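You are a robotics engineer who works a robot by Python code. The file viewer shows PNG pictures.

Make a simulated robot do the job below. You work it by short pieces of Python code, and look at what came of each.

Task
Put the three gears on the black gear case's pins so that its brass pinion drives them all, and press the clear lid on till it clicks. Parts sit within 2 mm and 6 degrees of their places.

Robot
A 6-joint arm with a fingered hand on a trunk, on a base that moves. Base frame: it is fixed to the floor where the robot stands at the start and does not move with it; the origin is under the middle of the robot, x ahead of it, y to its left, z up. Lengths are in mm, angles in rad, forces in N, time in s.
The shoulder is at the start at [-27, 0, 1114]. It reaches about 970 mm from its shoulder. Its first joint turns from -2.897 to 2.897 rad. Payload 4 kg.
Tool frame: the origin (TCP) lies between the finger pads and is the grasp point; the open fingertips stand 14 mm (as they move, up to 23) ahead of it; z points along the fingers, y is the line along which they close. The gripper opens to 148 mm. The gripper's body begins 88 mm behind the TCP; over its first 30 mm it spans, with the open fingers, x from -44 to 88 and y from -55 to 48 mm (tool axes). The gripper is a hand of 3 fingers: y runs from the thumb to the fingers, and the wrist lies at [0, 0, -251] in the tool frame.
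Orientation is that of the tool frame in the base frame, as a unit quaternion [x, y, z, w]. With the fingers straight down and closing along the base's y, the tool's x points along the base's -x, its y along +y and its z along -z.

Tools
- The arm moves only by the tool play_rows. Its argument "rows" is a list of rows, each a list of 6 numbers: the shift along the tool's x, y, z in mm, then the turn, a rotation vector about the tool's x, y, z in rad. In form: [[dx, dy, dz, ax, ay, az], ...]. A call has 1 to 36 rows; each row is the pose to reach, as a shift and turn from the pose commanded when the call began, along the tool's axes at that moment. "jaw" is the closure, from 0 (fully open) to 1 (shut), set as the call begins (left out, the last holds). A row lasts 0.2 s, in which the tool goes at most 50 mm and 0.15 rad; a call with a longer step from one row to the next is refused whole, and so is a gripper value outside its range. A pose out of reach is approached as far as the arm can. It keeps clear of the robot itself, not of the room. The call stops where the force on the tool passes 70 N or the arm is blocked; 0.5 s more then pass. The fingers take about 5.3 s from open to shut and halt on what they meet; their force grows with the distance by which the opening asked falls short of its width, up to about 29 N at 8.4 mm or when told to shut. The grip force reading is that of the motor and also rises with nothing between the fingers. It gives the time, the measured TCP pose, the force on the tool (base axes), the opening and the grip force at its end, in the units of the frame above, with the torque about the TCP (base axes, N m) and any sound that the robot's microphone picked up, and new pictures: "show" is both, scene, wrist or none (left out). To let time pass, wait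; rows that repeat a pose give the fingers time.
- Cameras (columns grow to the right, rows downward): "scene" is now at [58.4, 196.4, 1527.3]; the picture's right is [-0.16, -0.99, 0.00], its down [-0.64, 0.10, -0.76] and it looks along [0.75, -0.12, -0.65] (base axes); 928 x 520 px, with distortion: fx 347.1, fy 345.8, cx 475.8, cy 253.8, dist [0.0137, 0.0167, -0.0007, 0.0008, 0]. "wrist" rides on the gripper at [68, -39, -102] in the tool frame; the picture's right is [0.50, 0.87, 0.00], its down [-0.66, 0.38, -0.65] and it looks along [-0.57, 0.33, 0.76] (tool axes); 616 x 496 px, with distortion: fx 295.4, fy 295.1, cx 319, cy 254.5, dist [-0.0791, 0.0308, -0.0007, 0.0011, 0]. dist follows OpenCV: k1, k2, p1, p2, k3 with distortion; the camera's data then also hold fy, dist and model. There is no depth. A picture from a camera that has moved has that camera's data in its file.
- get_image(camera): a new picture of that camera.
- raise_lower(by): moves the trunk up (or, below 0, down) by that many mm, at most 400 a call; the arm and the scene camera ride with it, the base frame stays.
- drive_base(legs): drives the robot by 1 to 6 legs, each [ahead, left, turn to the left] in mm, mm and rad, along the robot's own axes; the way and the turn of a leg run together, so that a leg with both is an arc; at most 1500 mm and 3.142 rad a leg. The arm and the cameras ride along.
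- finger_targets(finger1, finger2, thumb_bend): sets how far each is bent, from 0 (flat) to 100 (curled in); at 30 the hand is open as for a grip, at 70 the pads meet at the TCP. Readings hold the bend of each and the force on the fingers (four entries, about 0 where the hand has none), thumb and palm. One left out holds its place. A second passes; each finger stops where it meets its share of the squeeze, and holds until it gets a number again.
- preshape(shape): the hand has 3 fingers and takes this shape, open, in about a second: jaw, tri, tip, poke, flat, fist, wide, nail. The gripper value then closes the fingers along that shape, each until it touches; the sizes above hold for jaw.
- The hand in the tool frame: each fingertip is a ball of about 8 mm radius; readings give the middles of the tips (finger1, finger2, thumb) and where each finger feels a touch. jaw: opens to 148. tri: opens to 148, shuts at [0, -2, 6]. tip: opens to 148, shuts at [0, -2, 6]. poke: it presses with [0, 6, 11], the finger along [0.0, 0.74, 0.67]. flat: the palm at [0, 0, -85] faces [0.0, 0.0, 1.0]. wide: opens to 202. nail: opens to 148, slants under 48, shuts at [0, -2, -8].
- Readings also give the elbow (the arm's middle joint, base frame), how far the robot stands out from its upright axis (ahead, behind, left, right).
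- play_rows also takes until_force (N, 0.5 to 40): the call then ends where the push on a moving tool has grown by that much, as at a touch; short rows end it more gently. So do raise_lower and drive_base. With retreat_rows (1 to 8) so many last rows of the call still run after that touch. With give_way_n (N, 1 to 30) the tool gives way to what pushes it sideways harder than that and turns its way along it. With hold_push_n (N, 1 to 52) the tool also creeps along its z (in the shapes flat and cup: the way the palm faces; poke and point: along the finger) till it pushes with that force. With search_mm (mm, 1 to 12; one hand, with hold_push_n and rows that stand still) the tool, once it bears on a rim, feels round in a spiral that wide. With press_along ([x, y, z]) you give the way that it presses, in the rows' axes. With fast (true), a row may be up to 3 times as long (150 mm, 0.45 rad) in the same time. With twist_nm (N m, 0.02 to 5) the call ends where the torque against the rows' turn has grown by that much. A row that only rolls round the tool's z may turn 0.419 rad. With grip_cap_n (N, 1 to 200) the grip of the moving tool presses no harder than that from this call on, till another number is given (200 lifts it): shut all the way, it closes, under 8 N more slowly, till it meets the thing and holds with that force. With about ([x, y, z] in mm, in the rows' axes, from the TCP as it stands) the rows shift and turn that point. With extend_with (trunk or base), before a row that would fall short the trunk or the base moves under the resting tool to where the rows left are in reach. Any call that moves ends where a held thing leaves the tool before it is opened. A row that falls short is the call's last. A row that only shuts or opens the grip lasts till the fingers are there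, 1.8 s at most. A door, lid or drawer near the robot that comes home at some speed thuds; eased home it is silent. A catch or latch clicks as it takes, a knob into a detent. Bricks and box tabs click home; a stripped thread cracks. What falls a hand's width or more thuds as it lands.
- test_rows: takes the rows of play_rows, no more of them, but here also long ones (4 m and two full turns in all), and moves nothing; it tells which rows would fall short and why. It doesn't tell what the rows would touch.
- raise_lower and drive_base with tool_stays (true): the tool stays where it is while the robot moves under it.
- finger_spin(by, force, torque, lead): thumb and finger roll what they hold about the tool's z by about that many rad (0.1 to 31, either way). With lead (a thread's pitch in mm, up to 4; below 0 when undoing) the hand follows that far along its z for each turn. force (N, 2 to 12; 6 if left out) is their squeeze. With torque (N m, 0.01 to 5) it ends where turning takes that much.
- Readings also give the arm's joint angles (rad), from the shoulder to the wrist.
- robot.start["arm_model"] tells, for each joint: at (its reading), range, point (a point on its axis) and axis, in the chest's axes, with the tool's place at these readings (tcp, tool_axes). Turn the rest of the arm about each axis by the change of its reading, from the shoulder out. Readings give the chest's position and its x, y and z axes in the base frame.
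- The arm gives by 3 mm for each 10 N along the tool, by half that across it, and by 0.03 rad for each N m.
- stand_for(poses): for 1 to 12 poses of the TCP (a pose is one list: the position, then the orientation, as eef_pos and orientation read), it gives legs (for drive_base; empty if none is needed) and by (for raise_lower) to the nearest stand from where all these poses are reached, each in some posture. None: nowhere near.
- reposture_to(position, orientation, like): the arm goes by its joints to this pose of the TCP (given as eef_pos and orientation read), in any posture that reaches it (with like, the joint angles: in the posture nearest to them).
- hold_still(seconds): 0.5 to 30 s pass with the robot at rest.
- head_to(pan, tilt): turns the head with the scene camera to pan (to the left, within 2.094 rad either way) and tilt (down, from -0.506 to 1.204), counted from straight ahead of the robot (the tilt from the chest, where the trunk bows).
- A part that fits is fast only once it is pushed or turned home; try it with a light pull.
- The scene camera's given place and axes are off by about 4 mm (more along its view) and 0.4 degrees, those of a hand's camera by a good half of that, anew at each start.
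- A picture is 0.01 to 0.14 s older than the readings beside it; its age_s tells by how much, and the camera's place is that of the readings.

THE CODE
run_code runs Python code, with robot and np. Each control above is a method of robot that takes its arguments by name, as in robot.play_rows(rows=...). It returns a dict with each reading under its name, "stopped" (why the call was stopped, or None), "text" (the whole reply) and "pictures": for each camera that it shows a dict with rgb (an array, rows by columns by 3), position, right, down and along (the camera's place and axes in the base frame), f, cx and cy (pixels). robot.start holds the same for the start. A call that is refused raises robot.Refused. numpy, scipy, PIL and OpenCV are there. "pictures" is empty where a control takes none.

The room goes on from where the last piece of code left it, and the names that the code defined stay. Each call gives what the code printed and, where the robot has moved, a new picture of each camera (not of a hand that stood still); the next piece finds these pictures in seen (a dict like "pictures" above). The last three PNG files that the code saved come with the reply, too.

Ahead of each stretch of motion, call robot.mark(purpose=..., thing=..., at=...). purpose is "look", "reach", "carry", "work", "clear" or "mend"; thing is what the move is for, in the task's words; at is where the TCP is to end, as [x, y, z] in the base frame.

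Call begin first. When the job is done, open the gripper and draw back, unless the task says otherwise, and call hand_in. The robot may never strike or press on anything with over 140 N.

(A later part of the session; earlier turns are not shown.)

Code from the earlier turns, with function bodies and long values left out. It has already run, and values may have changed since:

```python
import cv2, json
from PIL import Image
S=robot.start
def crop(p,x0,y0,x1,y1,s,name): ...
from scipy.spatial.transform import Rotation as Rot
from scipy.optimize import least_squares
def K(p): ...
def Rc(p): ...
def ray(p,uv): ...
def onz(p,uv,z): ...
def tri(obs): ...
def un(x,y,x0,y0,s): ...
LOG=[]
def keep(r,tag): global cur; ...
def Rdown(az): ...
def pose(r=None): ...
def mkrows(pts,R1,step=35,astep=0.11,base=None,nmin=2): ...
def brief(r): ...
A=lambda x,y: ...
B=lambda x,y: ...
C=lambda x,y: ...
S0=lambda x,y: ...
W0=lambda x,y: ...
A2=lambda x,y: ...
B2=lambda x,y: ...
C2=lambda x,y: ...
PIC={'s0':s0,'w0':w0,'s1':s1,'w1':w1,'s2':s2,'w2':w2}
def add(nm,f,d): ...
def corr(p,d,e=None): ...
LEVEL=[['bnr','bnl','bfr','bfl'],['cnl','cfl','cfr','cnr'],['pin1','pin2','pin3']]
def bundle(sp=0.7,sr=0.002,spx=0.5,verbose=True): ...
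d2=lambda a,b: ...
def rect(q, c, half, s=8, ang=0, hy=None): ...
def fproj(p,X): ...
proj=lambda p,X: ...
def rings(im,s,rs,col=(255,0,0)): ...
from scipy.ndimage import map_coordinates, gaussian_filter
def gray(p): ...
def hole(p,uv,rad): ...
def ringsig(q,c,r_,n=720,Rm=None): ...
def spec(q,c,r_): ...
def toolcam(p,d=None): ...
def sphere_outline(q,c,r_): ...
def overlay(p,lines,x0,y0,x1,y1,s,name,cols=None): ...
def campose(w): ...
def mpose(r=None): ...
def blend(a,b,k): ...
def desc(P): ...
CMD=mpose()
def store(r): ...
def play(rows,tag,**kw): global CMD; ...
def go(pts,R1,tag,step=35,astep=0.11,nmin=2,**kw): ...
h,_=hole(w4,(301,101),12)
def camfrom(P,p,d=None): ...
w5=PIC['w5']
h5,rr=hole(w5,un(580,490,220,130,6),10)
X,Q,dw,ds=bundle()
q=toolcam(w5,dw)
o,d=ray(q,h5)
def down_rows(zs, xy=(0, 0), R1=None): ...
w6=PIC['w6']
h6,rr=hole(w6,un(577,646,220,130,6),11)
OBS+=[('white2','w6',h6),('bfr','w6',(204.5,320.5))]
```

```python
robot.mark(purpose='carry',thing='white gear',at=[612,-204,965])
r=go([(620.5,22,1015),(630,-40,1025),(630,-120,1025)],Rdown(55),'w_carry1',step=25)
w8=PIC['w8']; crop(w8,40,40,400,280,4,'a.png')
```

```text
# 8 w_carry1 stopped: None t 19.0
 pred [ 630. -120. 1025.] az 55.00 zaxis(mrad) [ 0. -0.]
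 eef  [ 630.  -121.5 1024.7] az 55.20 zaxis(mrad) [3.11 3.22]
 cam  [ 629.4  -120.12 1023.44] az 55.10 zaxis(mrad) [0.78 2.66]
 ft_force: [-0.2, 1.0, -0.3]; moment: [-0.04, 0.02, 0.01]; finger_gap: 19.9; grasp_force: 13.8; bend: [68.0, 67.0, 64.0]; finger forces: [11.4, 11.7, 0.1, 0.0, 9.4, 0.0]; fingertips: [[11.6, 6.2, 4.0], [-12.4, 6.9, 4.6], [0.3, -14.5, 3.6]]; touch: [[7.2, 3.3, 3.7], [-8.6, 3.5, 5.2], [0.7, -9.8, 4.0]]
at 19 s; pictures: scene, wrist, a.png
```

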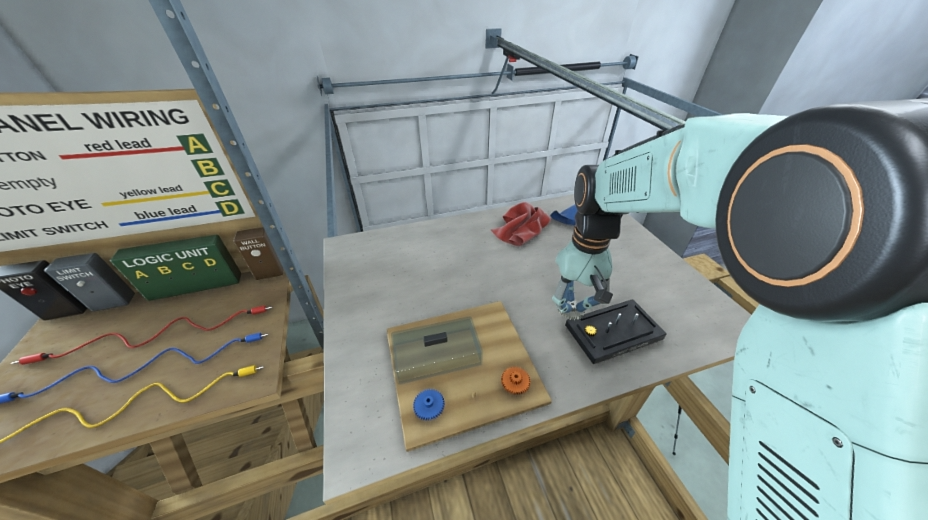

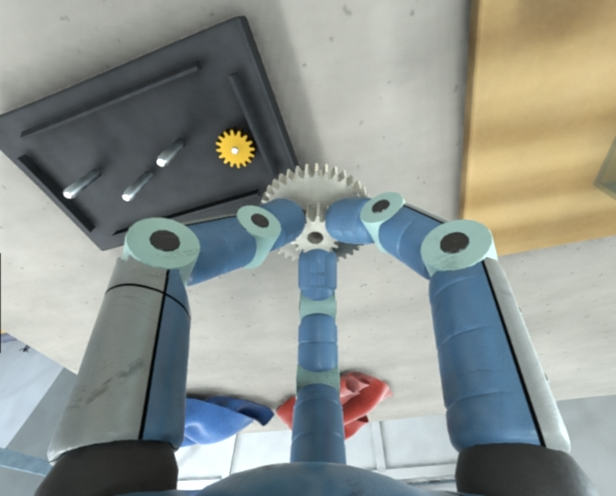

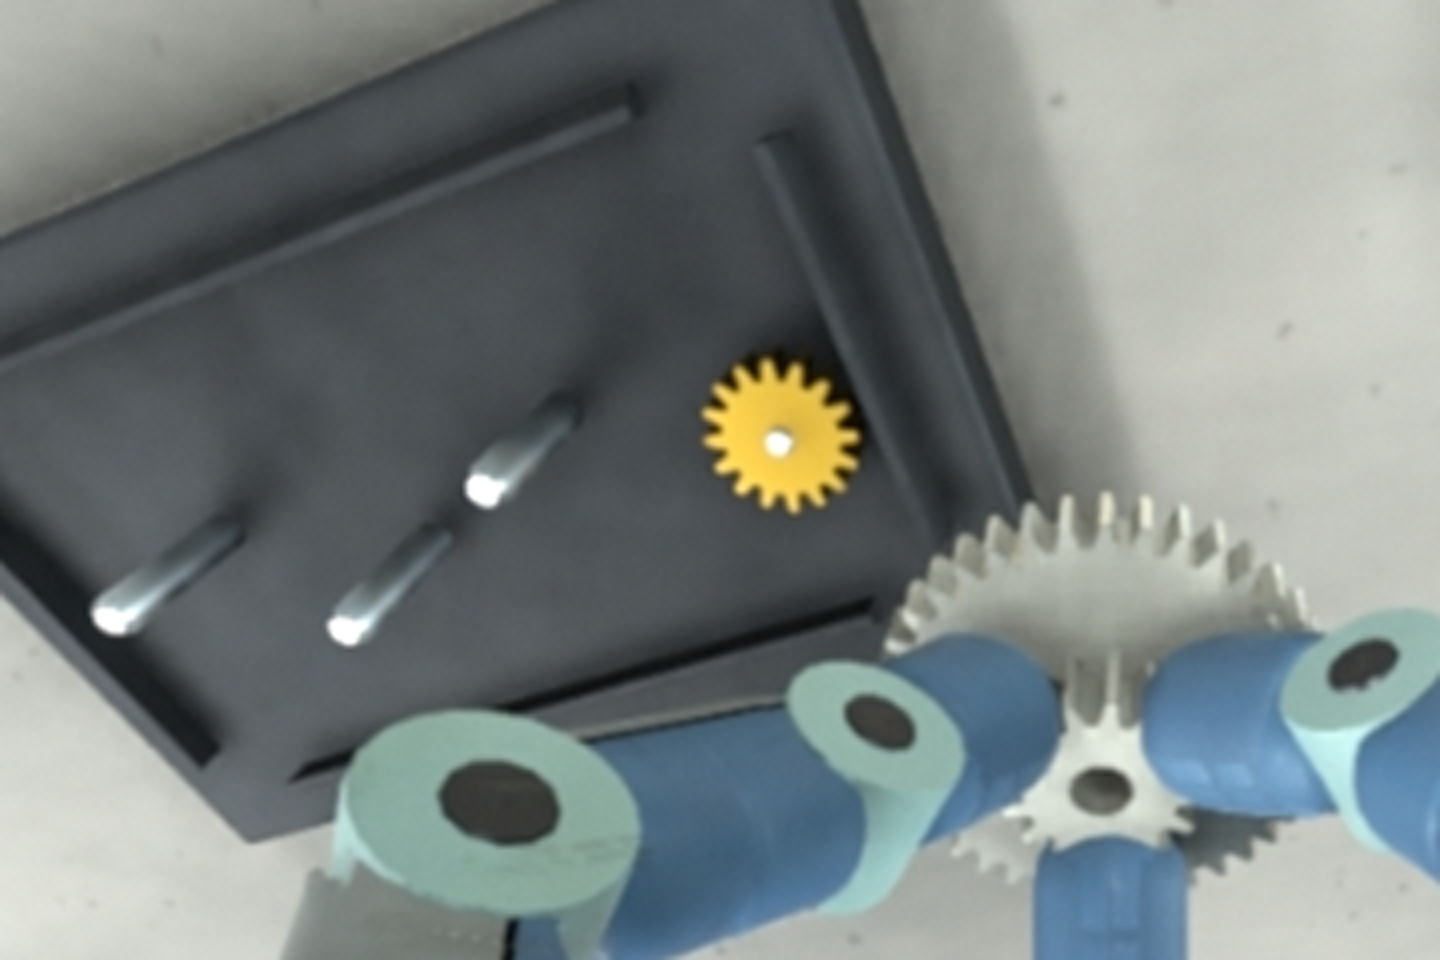

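```python
A8=lambda x,y:un(x,y,40,40,4)
add('w8',A8,{'pin1':(485,488),'pin2':(347,627),'pin3':(114,617),'pinion':(778,442),'cfr':(247,843)})
OBS.append(('cnl','w8',(240,17)))
X,Q,dw,ds=bundle(verbose=False)
zt=X['cfl_b'][2]; print(zt,dw)
from scipy.ndimage import maximum_filter, minimum_filter, uniform_filter
def specks(p,thr=4):
    rgb=p['rgb'].astype(float); g=gray(p)
    dog=gaussian_filter(g,3.5)-gaussian_filter(g,1.1)
    med=cv2.medianBlur(p['rgb'],9).astype(float); gm=med@[.299,.587,.114]
    sat=(med.max(2)-med.min(2))
    ok=(maximum_filter(sat,13)<20)&(maximum_filter(gm,13)-minimum_filter(gm,13)<22)&(gm>110)
    ys,xs=np.nonzero((dog==maximum_filter(dog,7))&(dog>thr)&ok); out=[]
    for y,x in zip(ys,xs):
        if 4<y<g.shape[0]-5 and 4<x<g.shape[1]-5:
            w=np.clip(dog[y-4:y+5,x-4:x+5]-.4*dog[y,x],0,None); yy,xx=np.mgrid[-4:5,-4:5]
            out.append((x+(w*xx).sum()/w.sum(),y+(w*yy).sum()/w.sum(),dog[y,x]))
    return out
SP={}
def addspecks(names,tol=2.5):
    global OBS
    zt=np.mean([X[a][2] for a in X if a.startswith('sp')]) if any(a.startswith('sp') for a in X) else X['cfl_b'][2]
    allp=[]
    for n in names:
        if n not in SP: SP[n]=specks(PIC[n])
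        q=Q.get(n) or corr(PIC[n],dw)
        for u,v,s in SP[n]:
            P=onz(q,(u,v),zt)
            if 440<P[0]<900 and -520<P[1]<300: allp.append((n,(u,v),P,s))
    allp.sort(key=lambda a:-a[3]); used=set(); groups=[]
    for i,a in enumerate(allp):
        if i in used: continue
        g=[j for j,b in enumerate(allp) if j not in used and np.linalg.norm(a[2]-b[2])<tol]
        ns=[allp[j][0] for j in g]; used|=set(g)
        if len(set(ns))==len(ns)>1: groups.append(g)
    OBS=[o for o in OBS if not o[0].startswith('sp')]
    for k,g in enumerate(groups):
        for j in g: OBS.append((f'sp{k}',allp[j][0],allp[j][1]))
    LEVEL[:]=[g for g in LEVEL if 'cfl_b' not in g]+[['cfl_b','cnl_b']+[f'sp{k}' for k in range(len(groups))]]
    print(len(groups),'specks',{n:sum(1 for o in OBS if o[0].startswith('sp') and o[1]==n) for n in names})
addspecks(['w1','w2','w3','w4','w5','w6','w8'],3.5)
PRIOR={}
# priors of the wrist camera: mean of camera reading and TCP reading
RR={'w0':S,'w1':LOG[1][1],'w3':[r for t,r in LOG if t=='w_above'][0]}
def prior(n):
    r=RR.get(n) or next((r for t,r in LOG if r.get('n')==int(n[1:])),None)
    if n[0]=='w' and r is not None: return camfrom(mpose(r),PIC[n])
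    return PIC[n]
def bundle(sp=0.5,sr=0.0015,spx=0.4,verbose=True):
    names=sorted({o[0] for o in OBS if sum(1 for x in OBS if x[0]==o[0])>1}); pics=sorted({o[1] for o in OBS})
    PR={n:prior(n) for n in pics}
    X0=np.array([tri([(Q.get(n) or PR[n],uv) for k,n,uv in OBS if k==a])[0] if not a.startswith('sp') else [onz(Q.get(n) or PR[n],uv,X['cfl_b'][2]) for k,n,uv in OBS if k==a][0] for a in names])
    by={n:([names.index(k) for k,m,uv in OBS if m==n and k in names],np.array([uv for k,m,uv in OBS if m==n and k in names])) for n in pics}
    LV=[[names.index(a) for a in g if a in names] for g in LEVEL]
    def unpack(x): return x[:6],x[6:12],x[12:12+6*len(pics)].reshape(-1,6),x[12+6*len(pics):].reshape(-1,3)
    def res(x):
        dw,ds,E,X=unpack(x); out=[dw[:3]/[1.5,1.5,3],dw[3:]/0.004,ds[:3]/[3,3,6],ds[3:]/0.007]
        for i,n in enumerate(pics):
            k=3 if n in('s0','s1','w0','w1') else 1
            out+= [E[i,:3]/sp/k,E[i,3:]/sr/k]
            if not by[n][0]: continue
            q=corr(PR[n],dw if n[0]=='w' else ds,E[i])
            out.append(((proj(q,X[by[n][0]])-by[n][1])/spx).ravel())
        for g in LV:
            if g: out.append((X[g,2]-X[g,2].mean())/0.2)
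        for a,(z,s) in PRIOR.items(): out.append([(X[names.index(a),2]-z)/s])
        return np.concatenate(out)
    x0=np.r_[np.zeros(12+6*len(pics)),X0.ravel()]
    sol=least_squares(res,x0,x_scale='jac',max_nfev=4)
    sol=least_squares(res,sol.x,x_scale='jac',loss='soft_l1',f_scale=1.5,max_nfev=12)
    dw,ds,E,XX=unpack(sol.x)
    sd=np.sqrt(np.diag(np.linalg.pinv(sol.jac.T@sol.jac))); SD=unpack(sd)[3]
    QQ={n:corr(PR[n],dw if n[0]=='w' else ds,E[i]) for i,n in enumerate(pics)}
    print('cost',round(sol.cost,1),'dof',len(sol.fun)-len(x0),'dw',dw[:3],dw[3:]*1000,'+-',sd[:3],'ds',ds[:3],ds[3:]*1000)
    if verbose:
        for i,n in enumerate(pics): print(n,E[i,:3],E[i,3:]*1000)
        for a,x,s in zip(names,XX,SD):
            m=max(np.linalg.norm(proj(QQ[n],x)[0]-uv) for k,n,uv in OBS if k==a)
            if not a.startswith('sp') or m>1: print(a,x,'+-',s,'maxres',m.round(1))
    return dict(zip(names,XX)),QQ,dw,ds
X,Q,dw,ds=bundle()
```

```text
929.3868242482581 [ 1.12 -0.57  1.07  0.    0.    0.  ]
68 specks {'w1': 13, 'w2': 36, 'w3': 35, 'w4': 41, 'w5': 33, 'w6': 30, 'w8': 27}
cost 114.2 dof 417 dw [ 0.39 -0.52  0.52] [ 0.54 -1.05  1.94] +- [0.75 1.27 1.73] ds [ -1.44  -1.06 -11.18] [ 0.47  6.59 -3.12]
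s0 [ 0.2  -0.16  0.21] [ 0.3  -0.39 -0.03]
s1 [-0.04  0.25  0.19] [ 0.03 -0.2  -0.64]
s2 [-0.03  0.03  0.01] [-0.31  0.09 -0.03]
w0 [-0.86  0.32  0.23] [ 2.59 -2.06 -1.49]
w1 [ 0.37  0.02 -0.34] [ 0.47  0.14 -0.69]
w2 [ 0.31 -0.63 -0.11] [-1.03 -0.35  0.02]
w3 [-0.33  0.9  -0.27] [ 0.86  0.45 -0.62]
w4 [-0.22 -0.37 -0.22] [0.04 0.58 0.01]
w5 [-0.48 -0.02  0.26] [ 0.85  0.46 -0.51]
w6 [ 0.41 -0.19 -0.1 ] [-0.26 -0.57 -0.01]
w8 [0.37 0.42 0.45] [-0.33  0.12  1.14]
bfl [691.08 248.22 940.39] +- [1.37 1.37 2.18] maxres 0.4
bfr [731.21  -5.31 940.36] +- [1.24 0.93 2.17] maxres 1.5
blue [502.25 168.77 976.71] +- [1.25 1.13 2.48] maxres 0.4
bnl [446.5  209.04 940.36] +- [1.16 1.17 2.18] maxres 0.5
bnr [485.57 -42.99 940.35] +- [0.92 0.87 2.18] maxres 0.3
cfl [ 650.96 -132.89  946.42] +- [0.96 0.94 2.15] maxres 0.8
cfl_b [ 651.12 -132.64  928.7 ] +- [0.92 0.88 2.1 ] maxres 0.5
cfr [ 686.07 -303.35  946.5 ] +- [1.3  1.31 2.16] maxres 0.7
cnl [ 550.93 -151.64  946.47] +- [0.88 0.85 2.15] maxres 0.7
cnl_b [ 550.89 -152.93  928.66] +- [0.92 0.88 2.1 ] maxres 0.5
cnr [ 585.51 -322.74  946.54] +- [1.17 1.2  2.16] maxres 0.8
orange [527.9   11.53 966.18] +- [1.56 0.87 3.06] maxres 0.3
pin1 [ 607.18 -202.82  976.75] +- [1.04 1.05 2.27] maxres 0.5
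pin2 [ 625.37 -232.52  976.72] +- [1.14 1.2  2.28] maxres 0.5
pin3 [ 620.28 -267.3   976.65] +- [1.17 1.32 2.27] maxres 0.9
pinion [ 612.52 -168.23  955.71] +- [1.   0.95 2.33] maxres 0.5
sp0 [ 725.1  -154.35  928.54] +- [1.12 1.01 2.1 ] maxres 1.7
sp2 [763.54 -65.49 928.62] +- [1.29 1.01 2.1 ] maxres 1.9
sp3 [761.69 -63.46 928.62] +- [1.12 1.09 2.1 ] maxres 2.5
sp31 [ 705.37 -206.27  928.58] +- [1.08 1.08 2.1 ] maxres 1.2
sp32 [ 699.53 -208.69  928.66] +- [1.07 1.08 2.1 ] maxres 1.3
sp52 [813.95  86.54 928.54] +- [1.3 1.1 2.1] maxres 1.8
white [672.61  20.44 958.23] +- [1.07 0.86 2.32] maxres 0.4
white2 [620.7   23.55 957.33] +- [0.86 0.81 2.08] maxres 0.2
at 19 s; pictures: none, as the robot has not moved
```

```python
OBS=[o for o in OBS if o[0] not in('sp0','sp2','sp3','sp31','sp32','sp52')]
w7=PIC['w7']
def trect(p,c,half=32,s=10):
    # view of the plane z=c[2] of the tool frame: picture right = +x_tool, down = +y_tool
    q=toolcam(p,dw); n=int(2*half*s); u=(np.arange(n)+.5)/s-half; U,V=np.meshgrid(u,u)
    P=np.stack([c[0]+U,c[1]+V,c[2]+0*U],-1); uv=fproj(q,P.reshape(-1,3)).reshape(n,n,2).astype(np.float32)
    return cv2.remap(p['rgb'],uv[...,0],uv[...,1],cv2.INTER_CUBIC)
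def toolpose(q):
    # tool pose that belongs to a refined wrist camera
    t=toolcam(q,dw); R=Rc(q)@Rc(t).T; return np.array(q['position'])-R@t['position'],Rot.from_matrix(R)
P6=toolpose(Q['w6']); print(desc(P6)); c6=P6[1].inv().apply(X['white2']-P6[0]); print('gear top in tool (6)',c6)
ims=[]
for p,uv in((w6,h6),(w7,(314.5,237)),(w8,(315,237))):
    hh,rr=hole(p,uv,10); c=onz(toolcam(p,dw),hh,c6[2]); print(hh,rr,c)
    ims.append(np.vstack([rings(trect(p,c+[0,0,10],30,8),8,[23.44,26.25]),rings(trect(p,c,15,16),16,[3.2,8.44,11.25])]))
Image.fromarray(np.hstack(ims)).save('a.png')
q=Q['w8']
for dz in (0,1,2,3): print(dz,spec(q,X['pinion']-[0,0,dz],10.2))
Image.fromarray(rings(rect(q,X['pinion']-[0,0,1.5],16,25),25,[8.44,11.25])).save('b.png')
```

```text
[620.3   24.5  958.95] az 87.85 zaxis(mrad) [ 4.3  -0.38]
gear top in tool (6) [-0.43 -0.94  1.62]
(np.float64(315.6523884979571), np.float64(237.10180927800508)) 6.764028861590594 [-0.46 -0.97  1.62]
(np.float64(314.5310823157484), np.float64(237.09214133134046)) 6.7758477994979955 [-0.7  -1.39  1.62]
(np.float64(314.8427326703106), np.float64(237.25300662834604)) 6.971080286483056 [-0.71 -1.23  1.62]
0 [(16, np.float64(69.6), np.float64(-4.09)), (17, np.float64(25.6), np.float64(4.58)), (15, np.float64(24.5), np.float64(-1.25))]
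1 [(16, np.float64(81.3), np.float64(-4.0)), (15, np.float64(6.0), np.float64(8.86)), (18, np.float64(3.9), np.float64(-9.18))]
2 [(16, np.float64(66.8), np.float64(-3.93)), (15, np.float64(35.5), np.float64(10.27)), (17, np.float64(26.3), np.float64(-6.23))]
3 [(15, np.float64(51.5), np.float64(10.41)), (17, np.float64(37.1), np.float64(-6.09)), (16, np.float64(32.7), np.float64(-3.83))]
at 19 s; pictures: a.png, b.png
```

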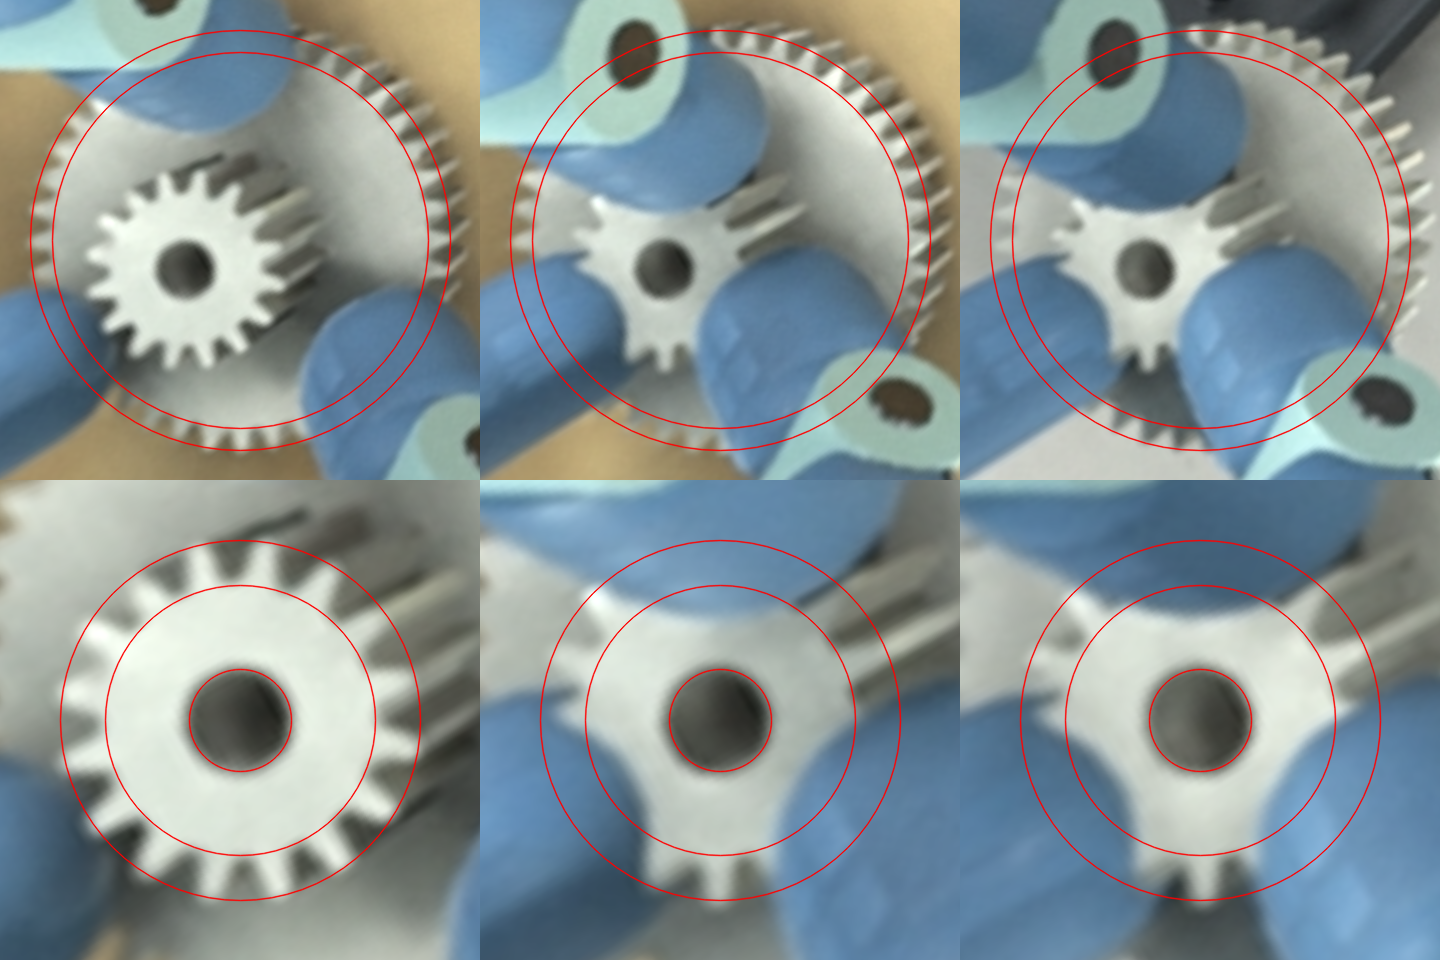

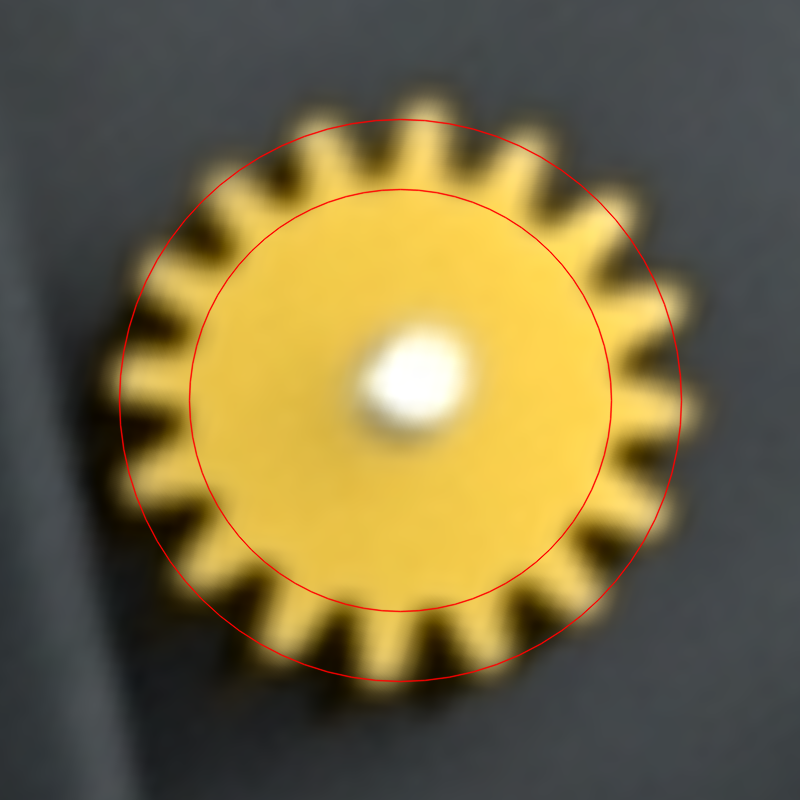

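```python
def phase(q,c,r_,N,arcs,Rm=None,ch=None):
    th=np.arange(1440)*2*np.pi/1440; L=np.c_[r_*np.cos(th),r_*np.sin(th),0*th]
    if Rm is not None: L=Rm.apply(L)
    uv=proj(q,np.array(c)+L); g=gray(q) if ch is None else q['rgb'].astype(float)@ch
    s=map_coordinates(g,[uv[:,1],uv[:,0]],order=3); s=s-uniform_filter(s,1440//N,mode='wrap'); out=[]
    for a,b in arcs:
        t=((np.degrees(th)-a)%360)/(b-a); w=np.where(t<1,np.sin(np.pi*np.clip(t,0,1))**2,0)
        F=(w*s*np.exp(1j*N*th)).sum()/w.sum()*2; out.append((round(float(abs(F)),1),round(float(np.degrees(np.angle(F))/N),2)))
    return out
q=toolcam(w8,dw); cw=np.array([-0.71,-1.23,1.62])
for r_ in (24.2,24.8,25.4): print(phase(q,cw+[0,0,10],r_,40,[(-85,-50),(-50,-10),(-10,25),(95,120),(175,200)]))
print(phase(toolcam(w7,dw),[-0.7,-1.39,11.62],24.8,40,[(-85,-50),(-50,-10),(-10,25),(95,120),(175,200)]))
robot.mark(purpose='carry',thing='white gear',at=[607,-203,965])
r=go([(630,-203,1017)],Rdown(55),'w_carry2',step=25)
w9=PIC['w9']; crop(w9,130,60,420,280,5,'a.png')
```

```text
[(14.5, -2.12), (18.0, -1.69), (10.3, -0.29), (32.4, 1.1), (19.4, -1.01)]
[(22.7, -1.86), (24.8, -1.66), (18.9, -0.99), (41.0, 1.13), (18.2, -1.33)]
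[(22.8, -1.69), (26.1, -1.46), (22.7, -1.42), (40.0, 1.27), (13.7, -1.44)]
[(51.3, -0.84), (59.3, -0.58), (35.7, 0.79), (7.2, -2.27), (36.3, 0.04)]
# 9 w_carry2 stopped: None t 20.5
 pred [ 630. -203. 1017.] az 55.00 zaxis(mrad) [-0. -0.]
 eef  [ 630.2 -203.8 1017.1] az 55.20 zaxis(mrad) [0. 0.]
 cam  [ 629.46 -202.44 1017.36] az 55.06 zaxis(mrad) [-0.54 -0.9 ]
 ft_force: [0.8, -0.2, 0.1]; moment: [-0.01, -0.02, 0.05]; finger_gap: 19.9; grasp_force: 14.0; bend: [68.0, 67.0, 64.0]; finger forces: [11.2, 11.6, 0.0, 0.0, 9.4, 0.0]; fingertips: [[11.6, 6.2, 4.0], [-12.4, 6.9, 4.6], [0.3, -14.5, 3.6]]; touch: [[6.2, 2.6, 3.6], [-8.3, 3.2, 5.9], [-0.8, -10.4, 3.6]]
at 20 s; pictures: scene, wrist, a.png
```

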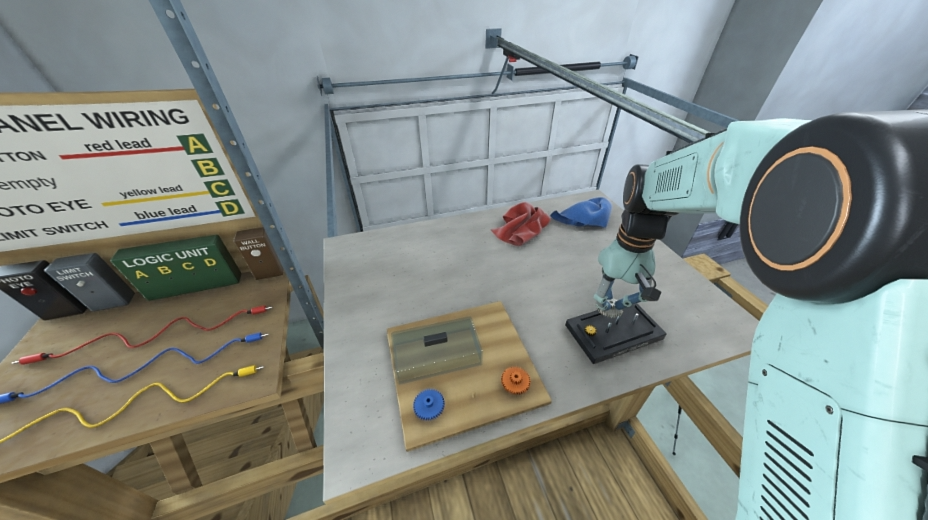

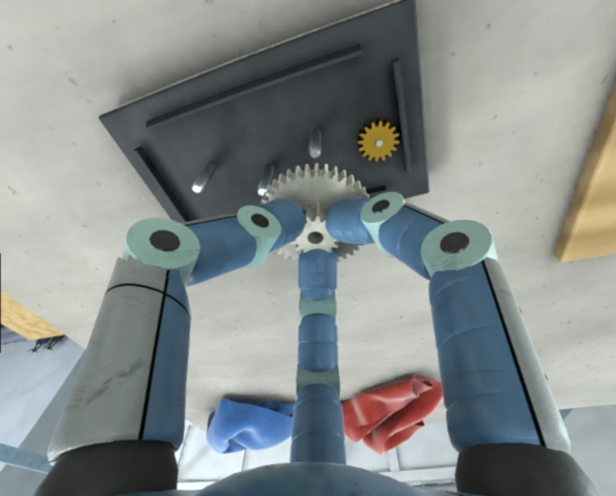

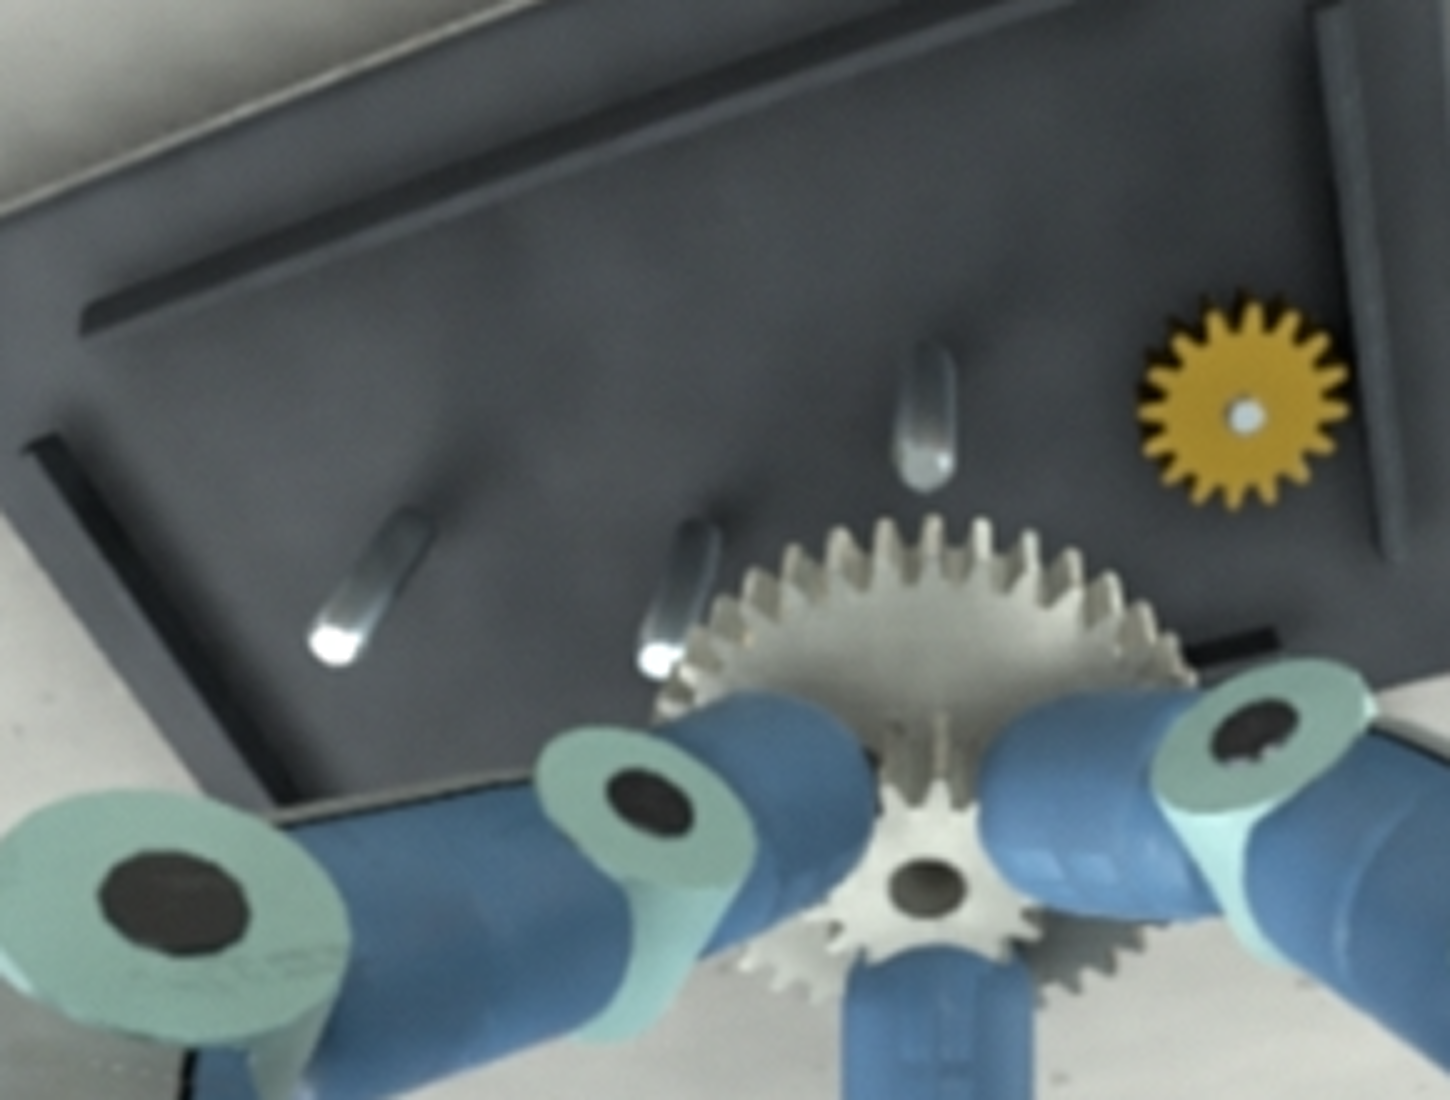

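```python
A9=lambda x,y:un(x,y,130,60,5)
add('w9',A9,{'pin1':(924,469),'pin3':(335,646),'pinion':(1246,416)})
OBS+=[('cnr','w9',(98.5,117)),('cfl','w9',(428.5,192.5)),('bfr','w9',(561,262))]
X,Q,dw,ds=bundle(verbose=False)
def prune(th=1.0):
    global OBS
    bad={k for k,n,uv in OBS if k.startswith('sp') and k in X and np.linalg.norm(proj(Q[n],X[k])[0]-uv)>th}
    OBS=[o for o in OBS if o[0] not in bad]; print('pruned',len(bad))
addspecks(['w1','w2','w3','w4','w5','w6','w8','w9'],2.0)
X,Q,dw,ds=bundle(verbose=False); prune(); X,Q,dw,ds=bundle()
def circ(c,r_,n=40):
    th=np.linspace(0,2*np.pi,n); return np.array(c)+np.c_[r_*np.cos(th),r_*np.sin(th),0*th]
def pinlines(q,c,z0,z1,r_=3):
    v=np.array(c[:2])-q['position'][:2]; v/=np.linalg.norm(v); t=np.array([-v[1],v[0]])*r_
    return [proj(q,[[*(c[:2]+k*t),z0],[*(c[:2]+k*t),z1-r_]]) for k in(1,-1)]+[proj(q,circ([c[0],c[1],z0],r_)),sphere_outline(q,[c[0],c[1],z1-r_],r_)]
def bright(p,g=0.6):
    q=dict(p); q['rgb']=np.clip(255*((p['rgb']/255.)*1.6)**1.0,0,255).astype(np.uint8); return q
zp=X['cnl'][2]
a=overlay(bright(w8),sum([pinlines(Q['w8'],X[k],zp,X[k][2]+1) for k in('pin1','pin2','pin3')],[]),55,130,200,205,10,None)
b=overlay(bright(w9),sum([pinlines(Q['w9'],X[k],zp,X[k][2]+1) for k in('pin1','pin2','pin3')],[]),185,122,330,200,10,None)
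Image.fromarray(np.vstack([a,b])).save('a.png')
print(d2('pinion','pin1'),d2('pin1','pin2'),d2('pin2','pin3'))
```

```text
cost 77.2 dof 403 dw [ 0.42 -0.6   0.44] [ 0.61 -1.02  1.49] +- [0.74 1.28 1.73] ds [ -1.7   -1.25 -11.14] [ 0.14  6.9  -4.  ]
78 specks {'w1': 13, 'w2': 41, 'w3': 39, 'w4': 43, 'w5': 32, 'w6': 31, 'w8': 27, 'w9': 31}
cost 95.1 dof 493 dw [ 0.66 -0.63  0.33] [ 1.17 -1.76  1.44] +- [0.74 1.29 1.72] ds [ -2.14  -1.27 -11.79] [-0.04  7.22 -4.53]
pruned 2
cost 87.4 dof 485 dw [ 0.66 -0.63  0.34] [ 1.19 -1.76  1.45] +- [0.74 1.29 1.72] ds [ -2.14  -1.27 -11.78] [-0.05  7.22 -4.53]
s0 [ 0.17 -0.16  0.19] [ 0.37 -0.28 -0.17]
s1 [-0.09  0.28  0.27] [-0.12 -0.18 -0.61]
s2 [-0.02  0.04  0.01] [-0.35  0.1   0.  ]
w0 [-1.05  0.65  0.58] [ 1.89 -2.32 -0.54]
w1 [ 0.29  0.4  -0.15] [-0.96  0.08 -0.66]
w2 [ 0.32 -0.64  0.06] [-1.55 -0.51  0.24]
w3 [-0.4   0.76 -0.3 ] [ 0.7   0.16 -0.2 ]
w4 [-0.22 -0.45 -0.25] [-0.11  0.7   0.02]
w5 [-0.53 -0.05  0.3 ] [ 0.96  0.64 -0.17]
w6 [ 0.37 -0.24 -0.09] [-0.15 -0.21  0.3 ]
w8 [0.35 0.09 0.63] [-0.5   0.12  1.13]
w9 [ 0.13  0.41 -0.35] [ 0.45  0.16 -1.74]
bfl [690.75 248.27 940.1 ] +- [1.23 1.24 2.12] maxres 0.3
bfr [731.07  -5.31 940.07] +- [1.03 0.91 2.11] maxres 1.6
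blue [501.85 168.89 976.51] +- [1.17 1.08 2.45] maxres 0.4
bnl [446.06 209.12 940.06] +- [1.04 1.08 2.12] maxres 0.5
bnr [485.38 -43.16 940.07] +- [0.87 0.84 2.12] maxres 0.2
cfl [ 650.65 -132.5   947.18] +- [0.89 0.83 2.09] maxres 0.9
cfl_b [ 650.96 -132.93  928.5 ] +- [0.89 0.86 2.09] maxres 0.5
cfr [ 685.49 -303.2   947.23] +- [1.13 1.15 2.11] maxres 0.6
cnl [ 550.59 -151.7   947.17] +- [0.83 0.8  2.1 ] maxres 0.7
cnl_b [ 550.64 -153.29  928.47] +- [0.87 0.84 2.09] maxres 0.6
cnr [ 585.24 -323.02  947.26] +- [0.99 1.02 2.11] maxres 1.0
orange [527.54  11.56 966.26] +- [1.55 0.87 3.06] maxres 0.4
pin1 [ 606.67 -202.5   977.82] +- [0.9  0.84 2.11] maxres 0.4
pin2 [ 624.67 -232.12  977.77] +- [0.97 0.97 2.12] maxres 0.5
pin3 [ 619.84 -266.98  977.68] +- [0.98 0.97 2.11] maxres 1.0
pinion [ 611.87 -167.89  957.07] +- [0.88 0.82 2.13] maxres 0.6
white [672.35  20.46 958.17] +- [1.05 0.85 2.32] maxres 0.4
white2 [620.48  23.64 957.07] +- [0.85 0.81 2.09] maxres 0.2
35.007150032640055 34.65976189498484 35.1872606098598
at 20 s; pictures: a.png
```

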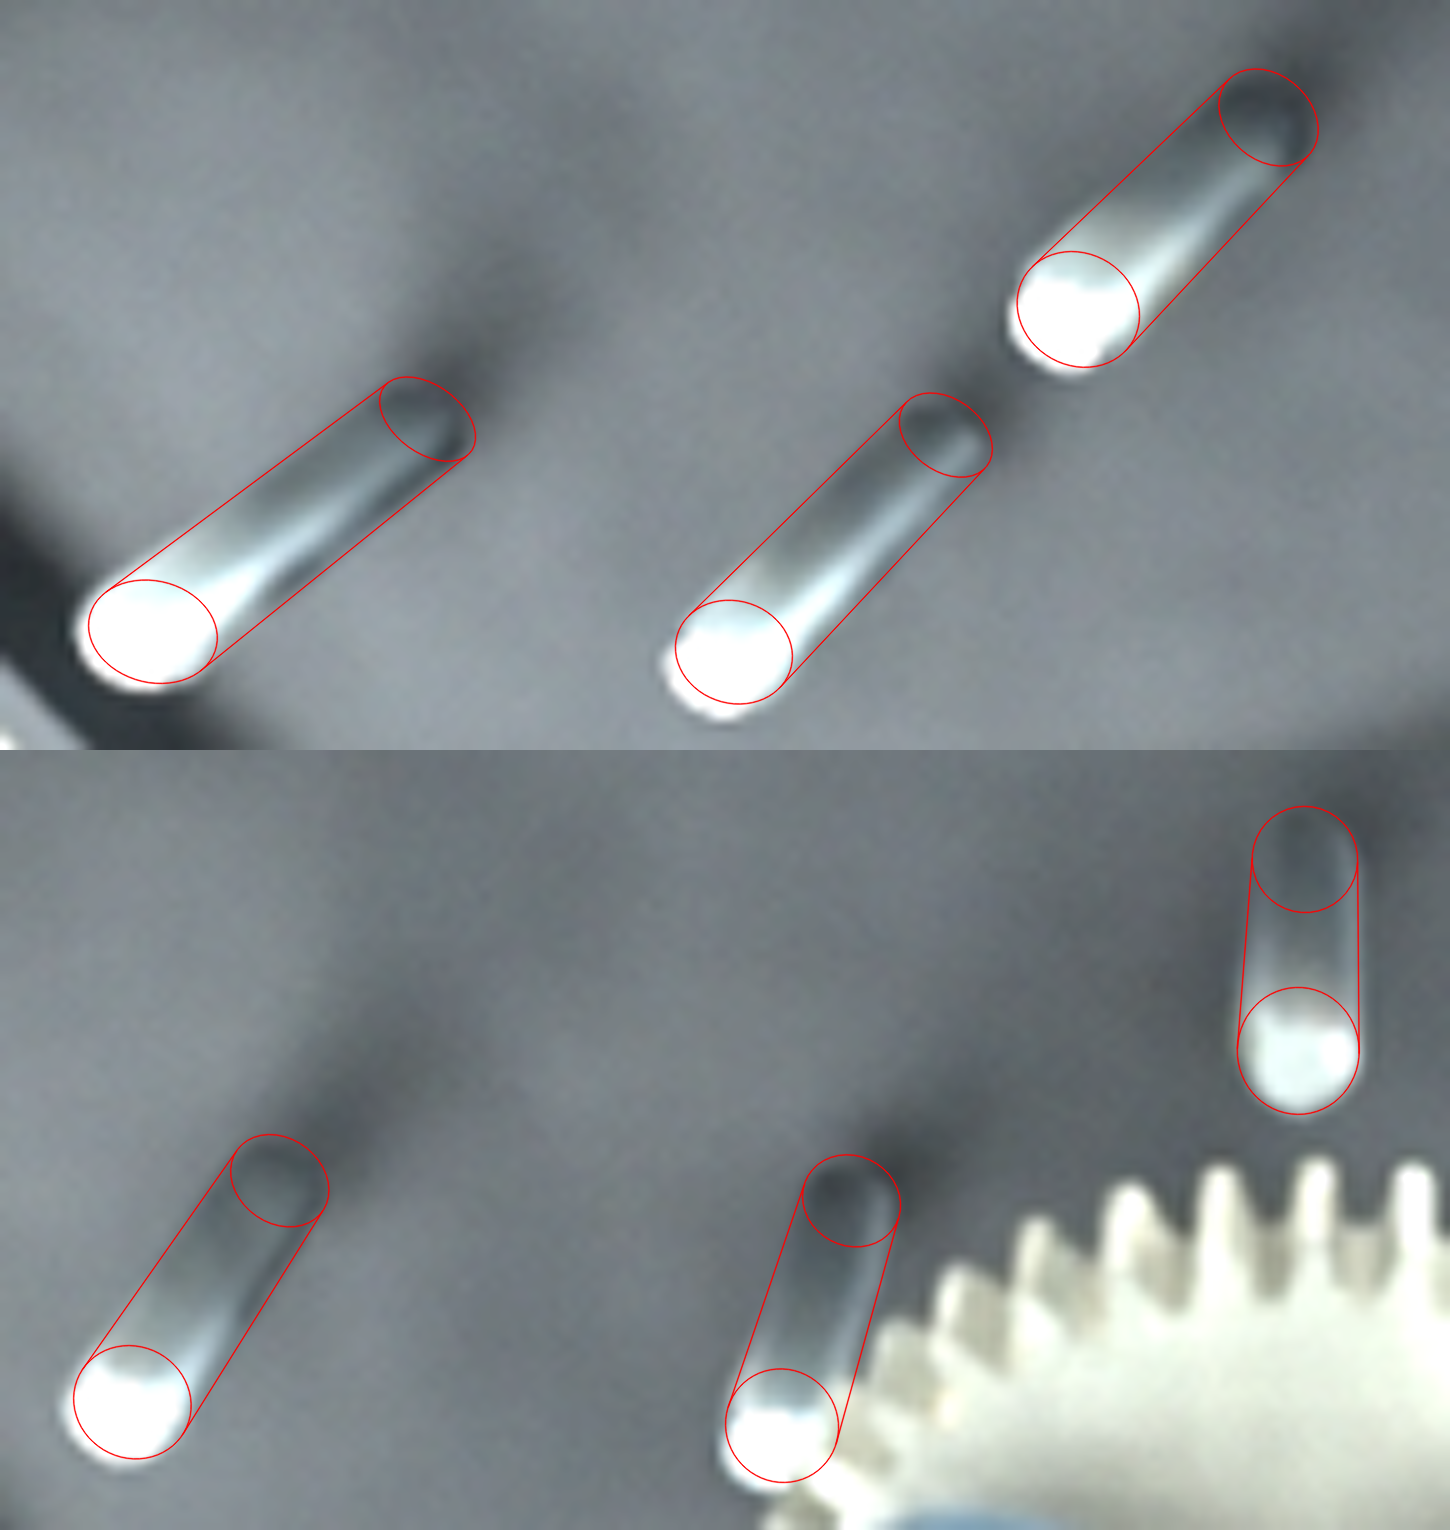

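```python
def gearline(c,N,ph,Rm=None,m=1.25):
    rp=N*m/2; prof=[(rp-1.25*m,-1.25),(rp,-.85),(rp+m,-.35),(rp+m,.35),(rp,.85),(rp-1.25*m,1.25)] if N>20 else [(rp-1.25*m,-1.0),(rp,-.85),(rp+m,-.35),(rp+m,.35),(rp,.85),(rp-1.25*m,1.0)]
    P=[]
    for k in range(N+1):
        for r_,w in prof:
            t=np.radians(ph)+2*np.pi*k/N+w/r_; P.append([r_*np.cos(t),r_*np.sin(t),0])
    P=np.array(P)
    if Rm is not None: P=Rm.apply(P)
    return np.array(c)+P
P6=toolpose(Q['w6']); c6=P6[1].inv().apply(X['white2']-P6[0]); print(c6)
q=toolcam(w9,dw); hh,rr=hole(w9,(315,237),10); cw=onz(q,hh,c6[2]); print(hh,cw)
for r_ in (24.2,24.8,25.4): print(phase(q,cw+[0,0,10],r_,40,[(-85,-50),(-50,-10),(-10,25),(95,120),(175,200)]))
print(phase(q,cw+[0,0,16],25.6,40,[(-85,-50),(-50,-10),(-10,25)]))
print(phase(q,cw,10,16,[(-55,-10),(70,110),(185,230)]))
overlay(w9,[proj(q,gearline(cw+[0,0,10],40,-1.6)),proj(q,gearline(cw,16,-1.0)),proj(q,circ(cw+[0,0,16],26.25,100))],255,155,375,270,11,'a.png',[(255,0,0),(255,0,0),(0,255,0)])
for n in('w8','w9'): print(spec(Q[n],X['pinion']-[0,0,1.3],10.2))
print(desc(toolpose(Q['w9'])),desc(CMD))
```

```text
[-0.3  -0.83  1.87]
(np.float64(315.07355445806087), np.float64(237.2765217993116)) [-0.52 -1.02  1.87]
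[(6.6, -3.22), (15.9, -1.65), (7.8, -1.04), (26.0, 1.17), (14.4, -1.11)]
[(15.3, -2.27), (23.6, -1.62), (19.4, -1.49), (33.1, 1.23), (14.0, -1.21)]
[(19.5, -1.92), (25.1, -1.47), (23.3, -1.83), (34.1, 1.4), (13.2, -1.26)]
[(10.7, -3.25), (59.2, -1.82), (25.5, 0.19)]
[(49.6, -1.58), (49.2, -1.82), (38.4, -2.32)]
[(16, np.float64(75.8), np.float64(-3.91)), (15, np.float64(21.3), np.float64(-11.69)), (17, np.float64(19.1), np.float64(-8.98))]
[(16, np.float64(55.1), np.float64(-3.99)), (17, np.float64(6.2), np.float64(8.68)), (15, np.float64(5.6), np.float64(8.55))]
[ 629.93 -202.8  1016.86] az 55.03 zaxis(mrad) [-0.43 -0.  ] [ 629.95 -203.04 1017.07] az 55.04 zaxis(mrad) [-0.08 -0.14]
at 20 s; pictures: a.png
```

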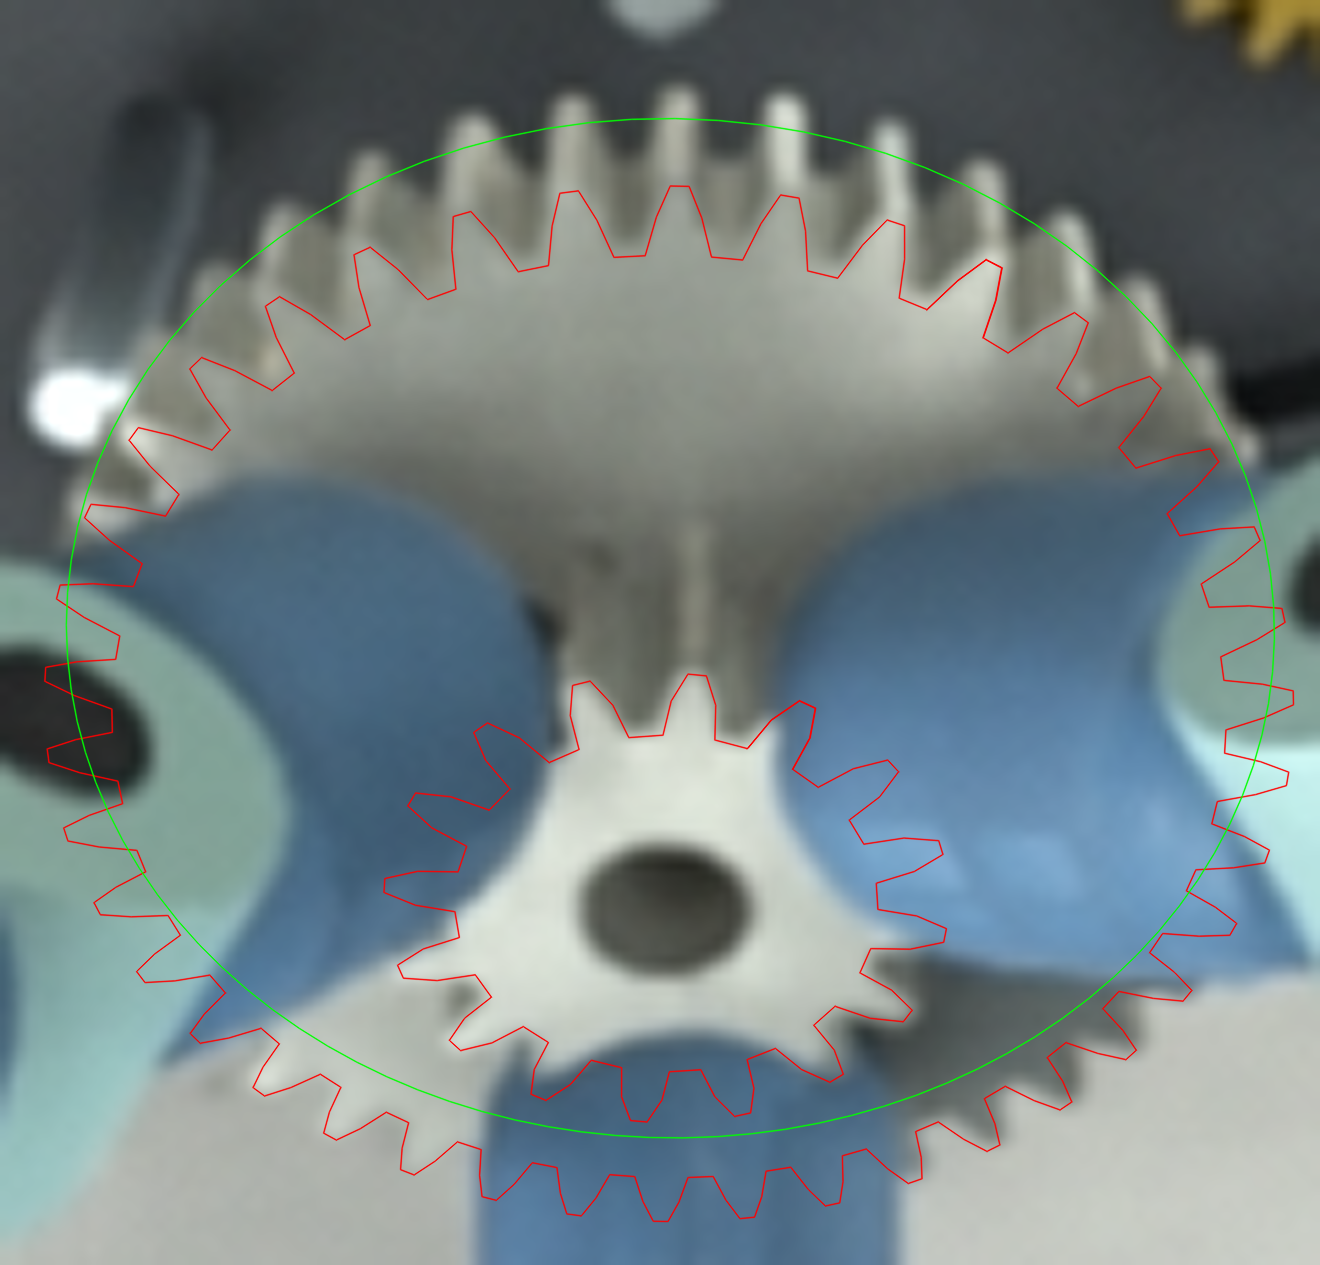

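```python
def blob(p,uv,rad):
    q=dict(p); q['rgb']=255-np.repeat(p['rgb'][...,2:3],3,2); return hole(q,uv,rad)
def locate(n,extra=(),usepinion=False,verbose=True):
    p=PIC[n]; pr=prior(n); q=corr(pr,dw)
    if n not in SP: SP[n]=specks(p)
    ks=[k for k in X if k.startswith('sp')]; P3=np.array([X[k] for k in ks]); S2=np.array([s[:2] for s in SP[n]])
    e=np.zeros(6)
    for tol in (4,1.5):
        q=corr(pr,dw,e); uv=proj(q,P3); D=np.linalg.norm(uv[:,None]-S2[None],axis=2); j=D.argmin(1); ok=(D.min(1)<tol)&(((P3-q['position'])@q['along'])>50)
        A3=np.vstack([P3[ok]]+[a for a,b in extra]); A2_=np.vstack([S2[j[ok]]]+[b for a,b in extra])
        f=lambda e:np.r_[e[:3]/.6,e[3:]/.0015,((proj(corr(pr,dw,e),A3)-A2_)/.35).ravel()]
        sol=least_squares(f,e,x_scale='jac',loss='soft_l1'); e=sol.x
    Q[n]=corr(pr,dw,e); P=toolpose(Q[n])
    if verbose: print(' vis ',desc(P),'from',len(A3),'rms',np.sqrt(np.mean((sol.fun[6:]*.35)**2)).round(2))
    return P
PIN={k:X[k].copy() for k in('pin1','pin2','pin3','pinion')}
R1=Rdown(55.4); t=PIN['pin1']-R1.apply(cw); print(t)
robot.mark(purpose='carry',thing='white gear',at=[float(t[0]),float(t[1]),967])
r=go([(t[0]+4,t[1]-.2,1012),(t[0],t[1]-.2,1002.5)],R1,'w_over',step=10,nmin=4)
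P=locate('w10'); print('bore bottom',P[0]+P[1].apply(cw+[0,0,18]),PIN['pin1'])
print(proj(Q['w10'],PIN['pinion']),hole(PIC['w10'],(315,237),10))
crop(PIC['w10'],200,120,440,280,6,'a.png')
```

```text
[ 606.82 -201.36  979.69]
# 10 w_over stopped: None t 21.8
 pred [ 606.82 -201.56 1002.5 ] az 55.40 zaxis(mrad) [0. 0.]
 eef  [ 608.9 -202.3 1002.5] az 55.20 zaxis(mrad) [-0.6  -1.91]
 cam  [ 608.04 -201.09 1002.16] az 55.01 zaxis(mrad) [-0.69 -1.75]
 ft_force: [-0.5, 0.2, -0.2]; moment: [0.0, 0.01, 0.01]; finger_gap: 19.9; grasp_force: 13.7; bend: [68.0, 67.0, 64.0]; finger forces: [11.1, 11.6, 0.0, 0.0, 9.4, 0.0]; fingertips: [[11.6, 6.2, 4.0], [-12.4, 6.9, 4.6], [0.3, -14.5, 3.6]]; touch: [[7.5, 2.9, 4.9], [-8.4, 4.8, 3.7], [0.3, -9.6, 4.2]]
 vis  [ 608.35 -201.14 1002.21] az 55.03 zaxis(mrad) [-0.67 -1.62] from 33 rms 0.14
bore bottom [ 608.18 -202.31  982.34] [ 606.67 -202.5   977.82]
[[378.5  190.86]] ((np.float64(315.13775397351304), np.float64(237.22862995855743)), np.float64(6.96076608575092))
at 22 s; pictures: scene, wrist, a.png
```

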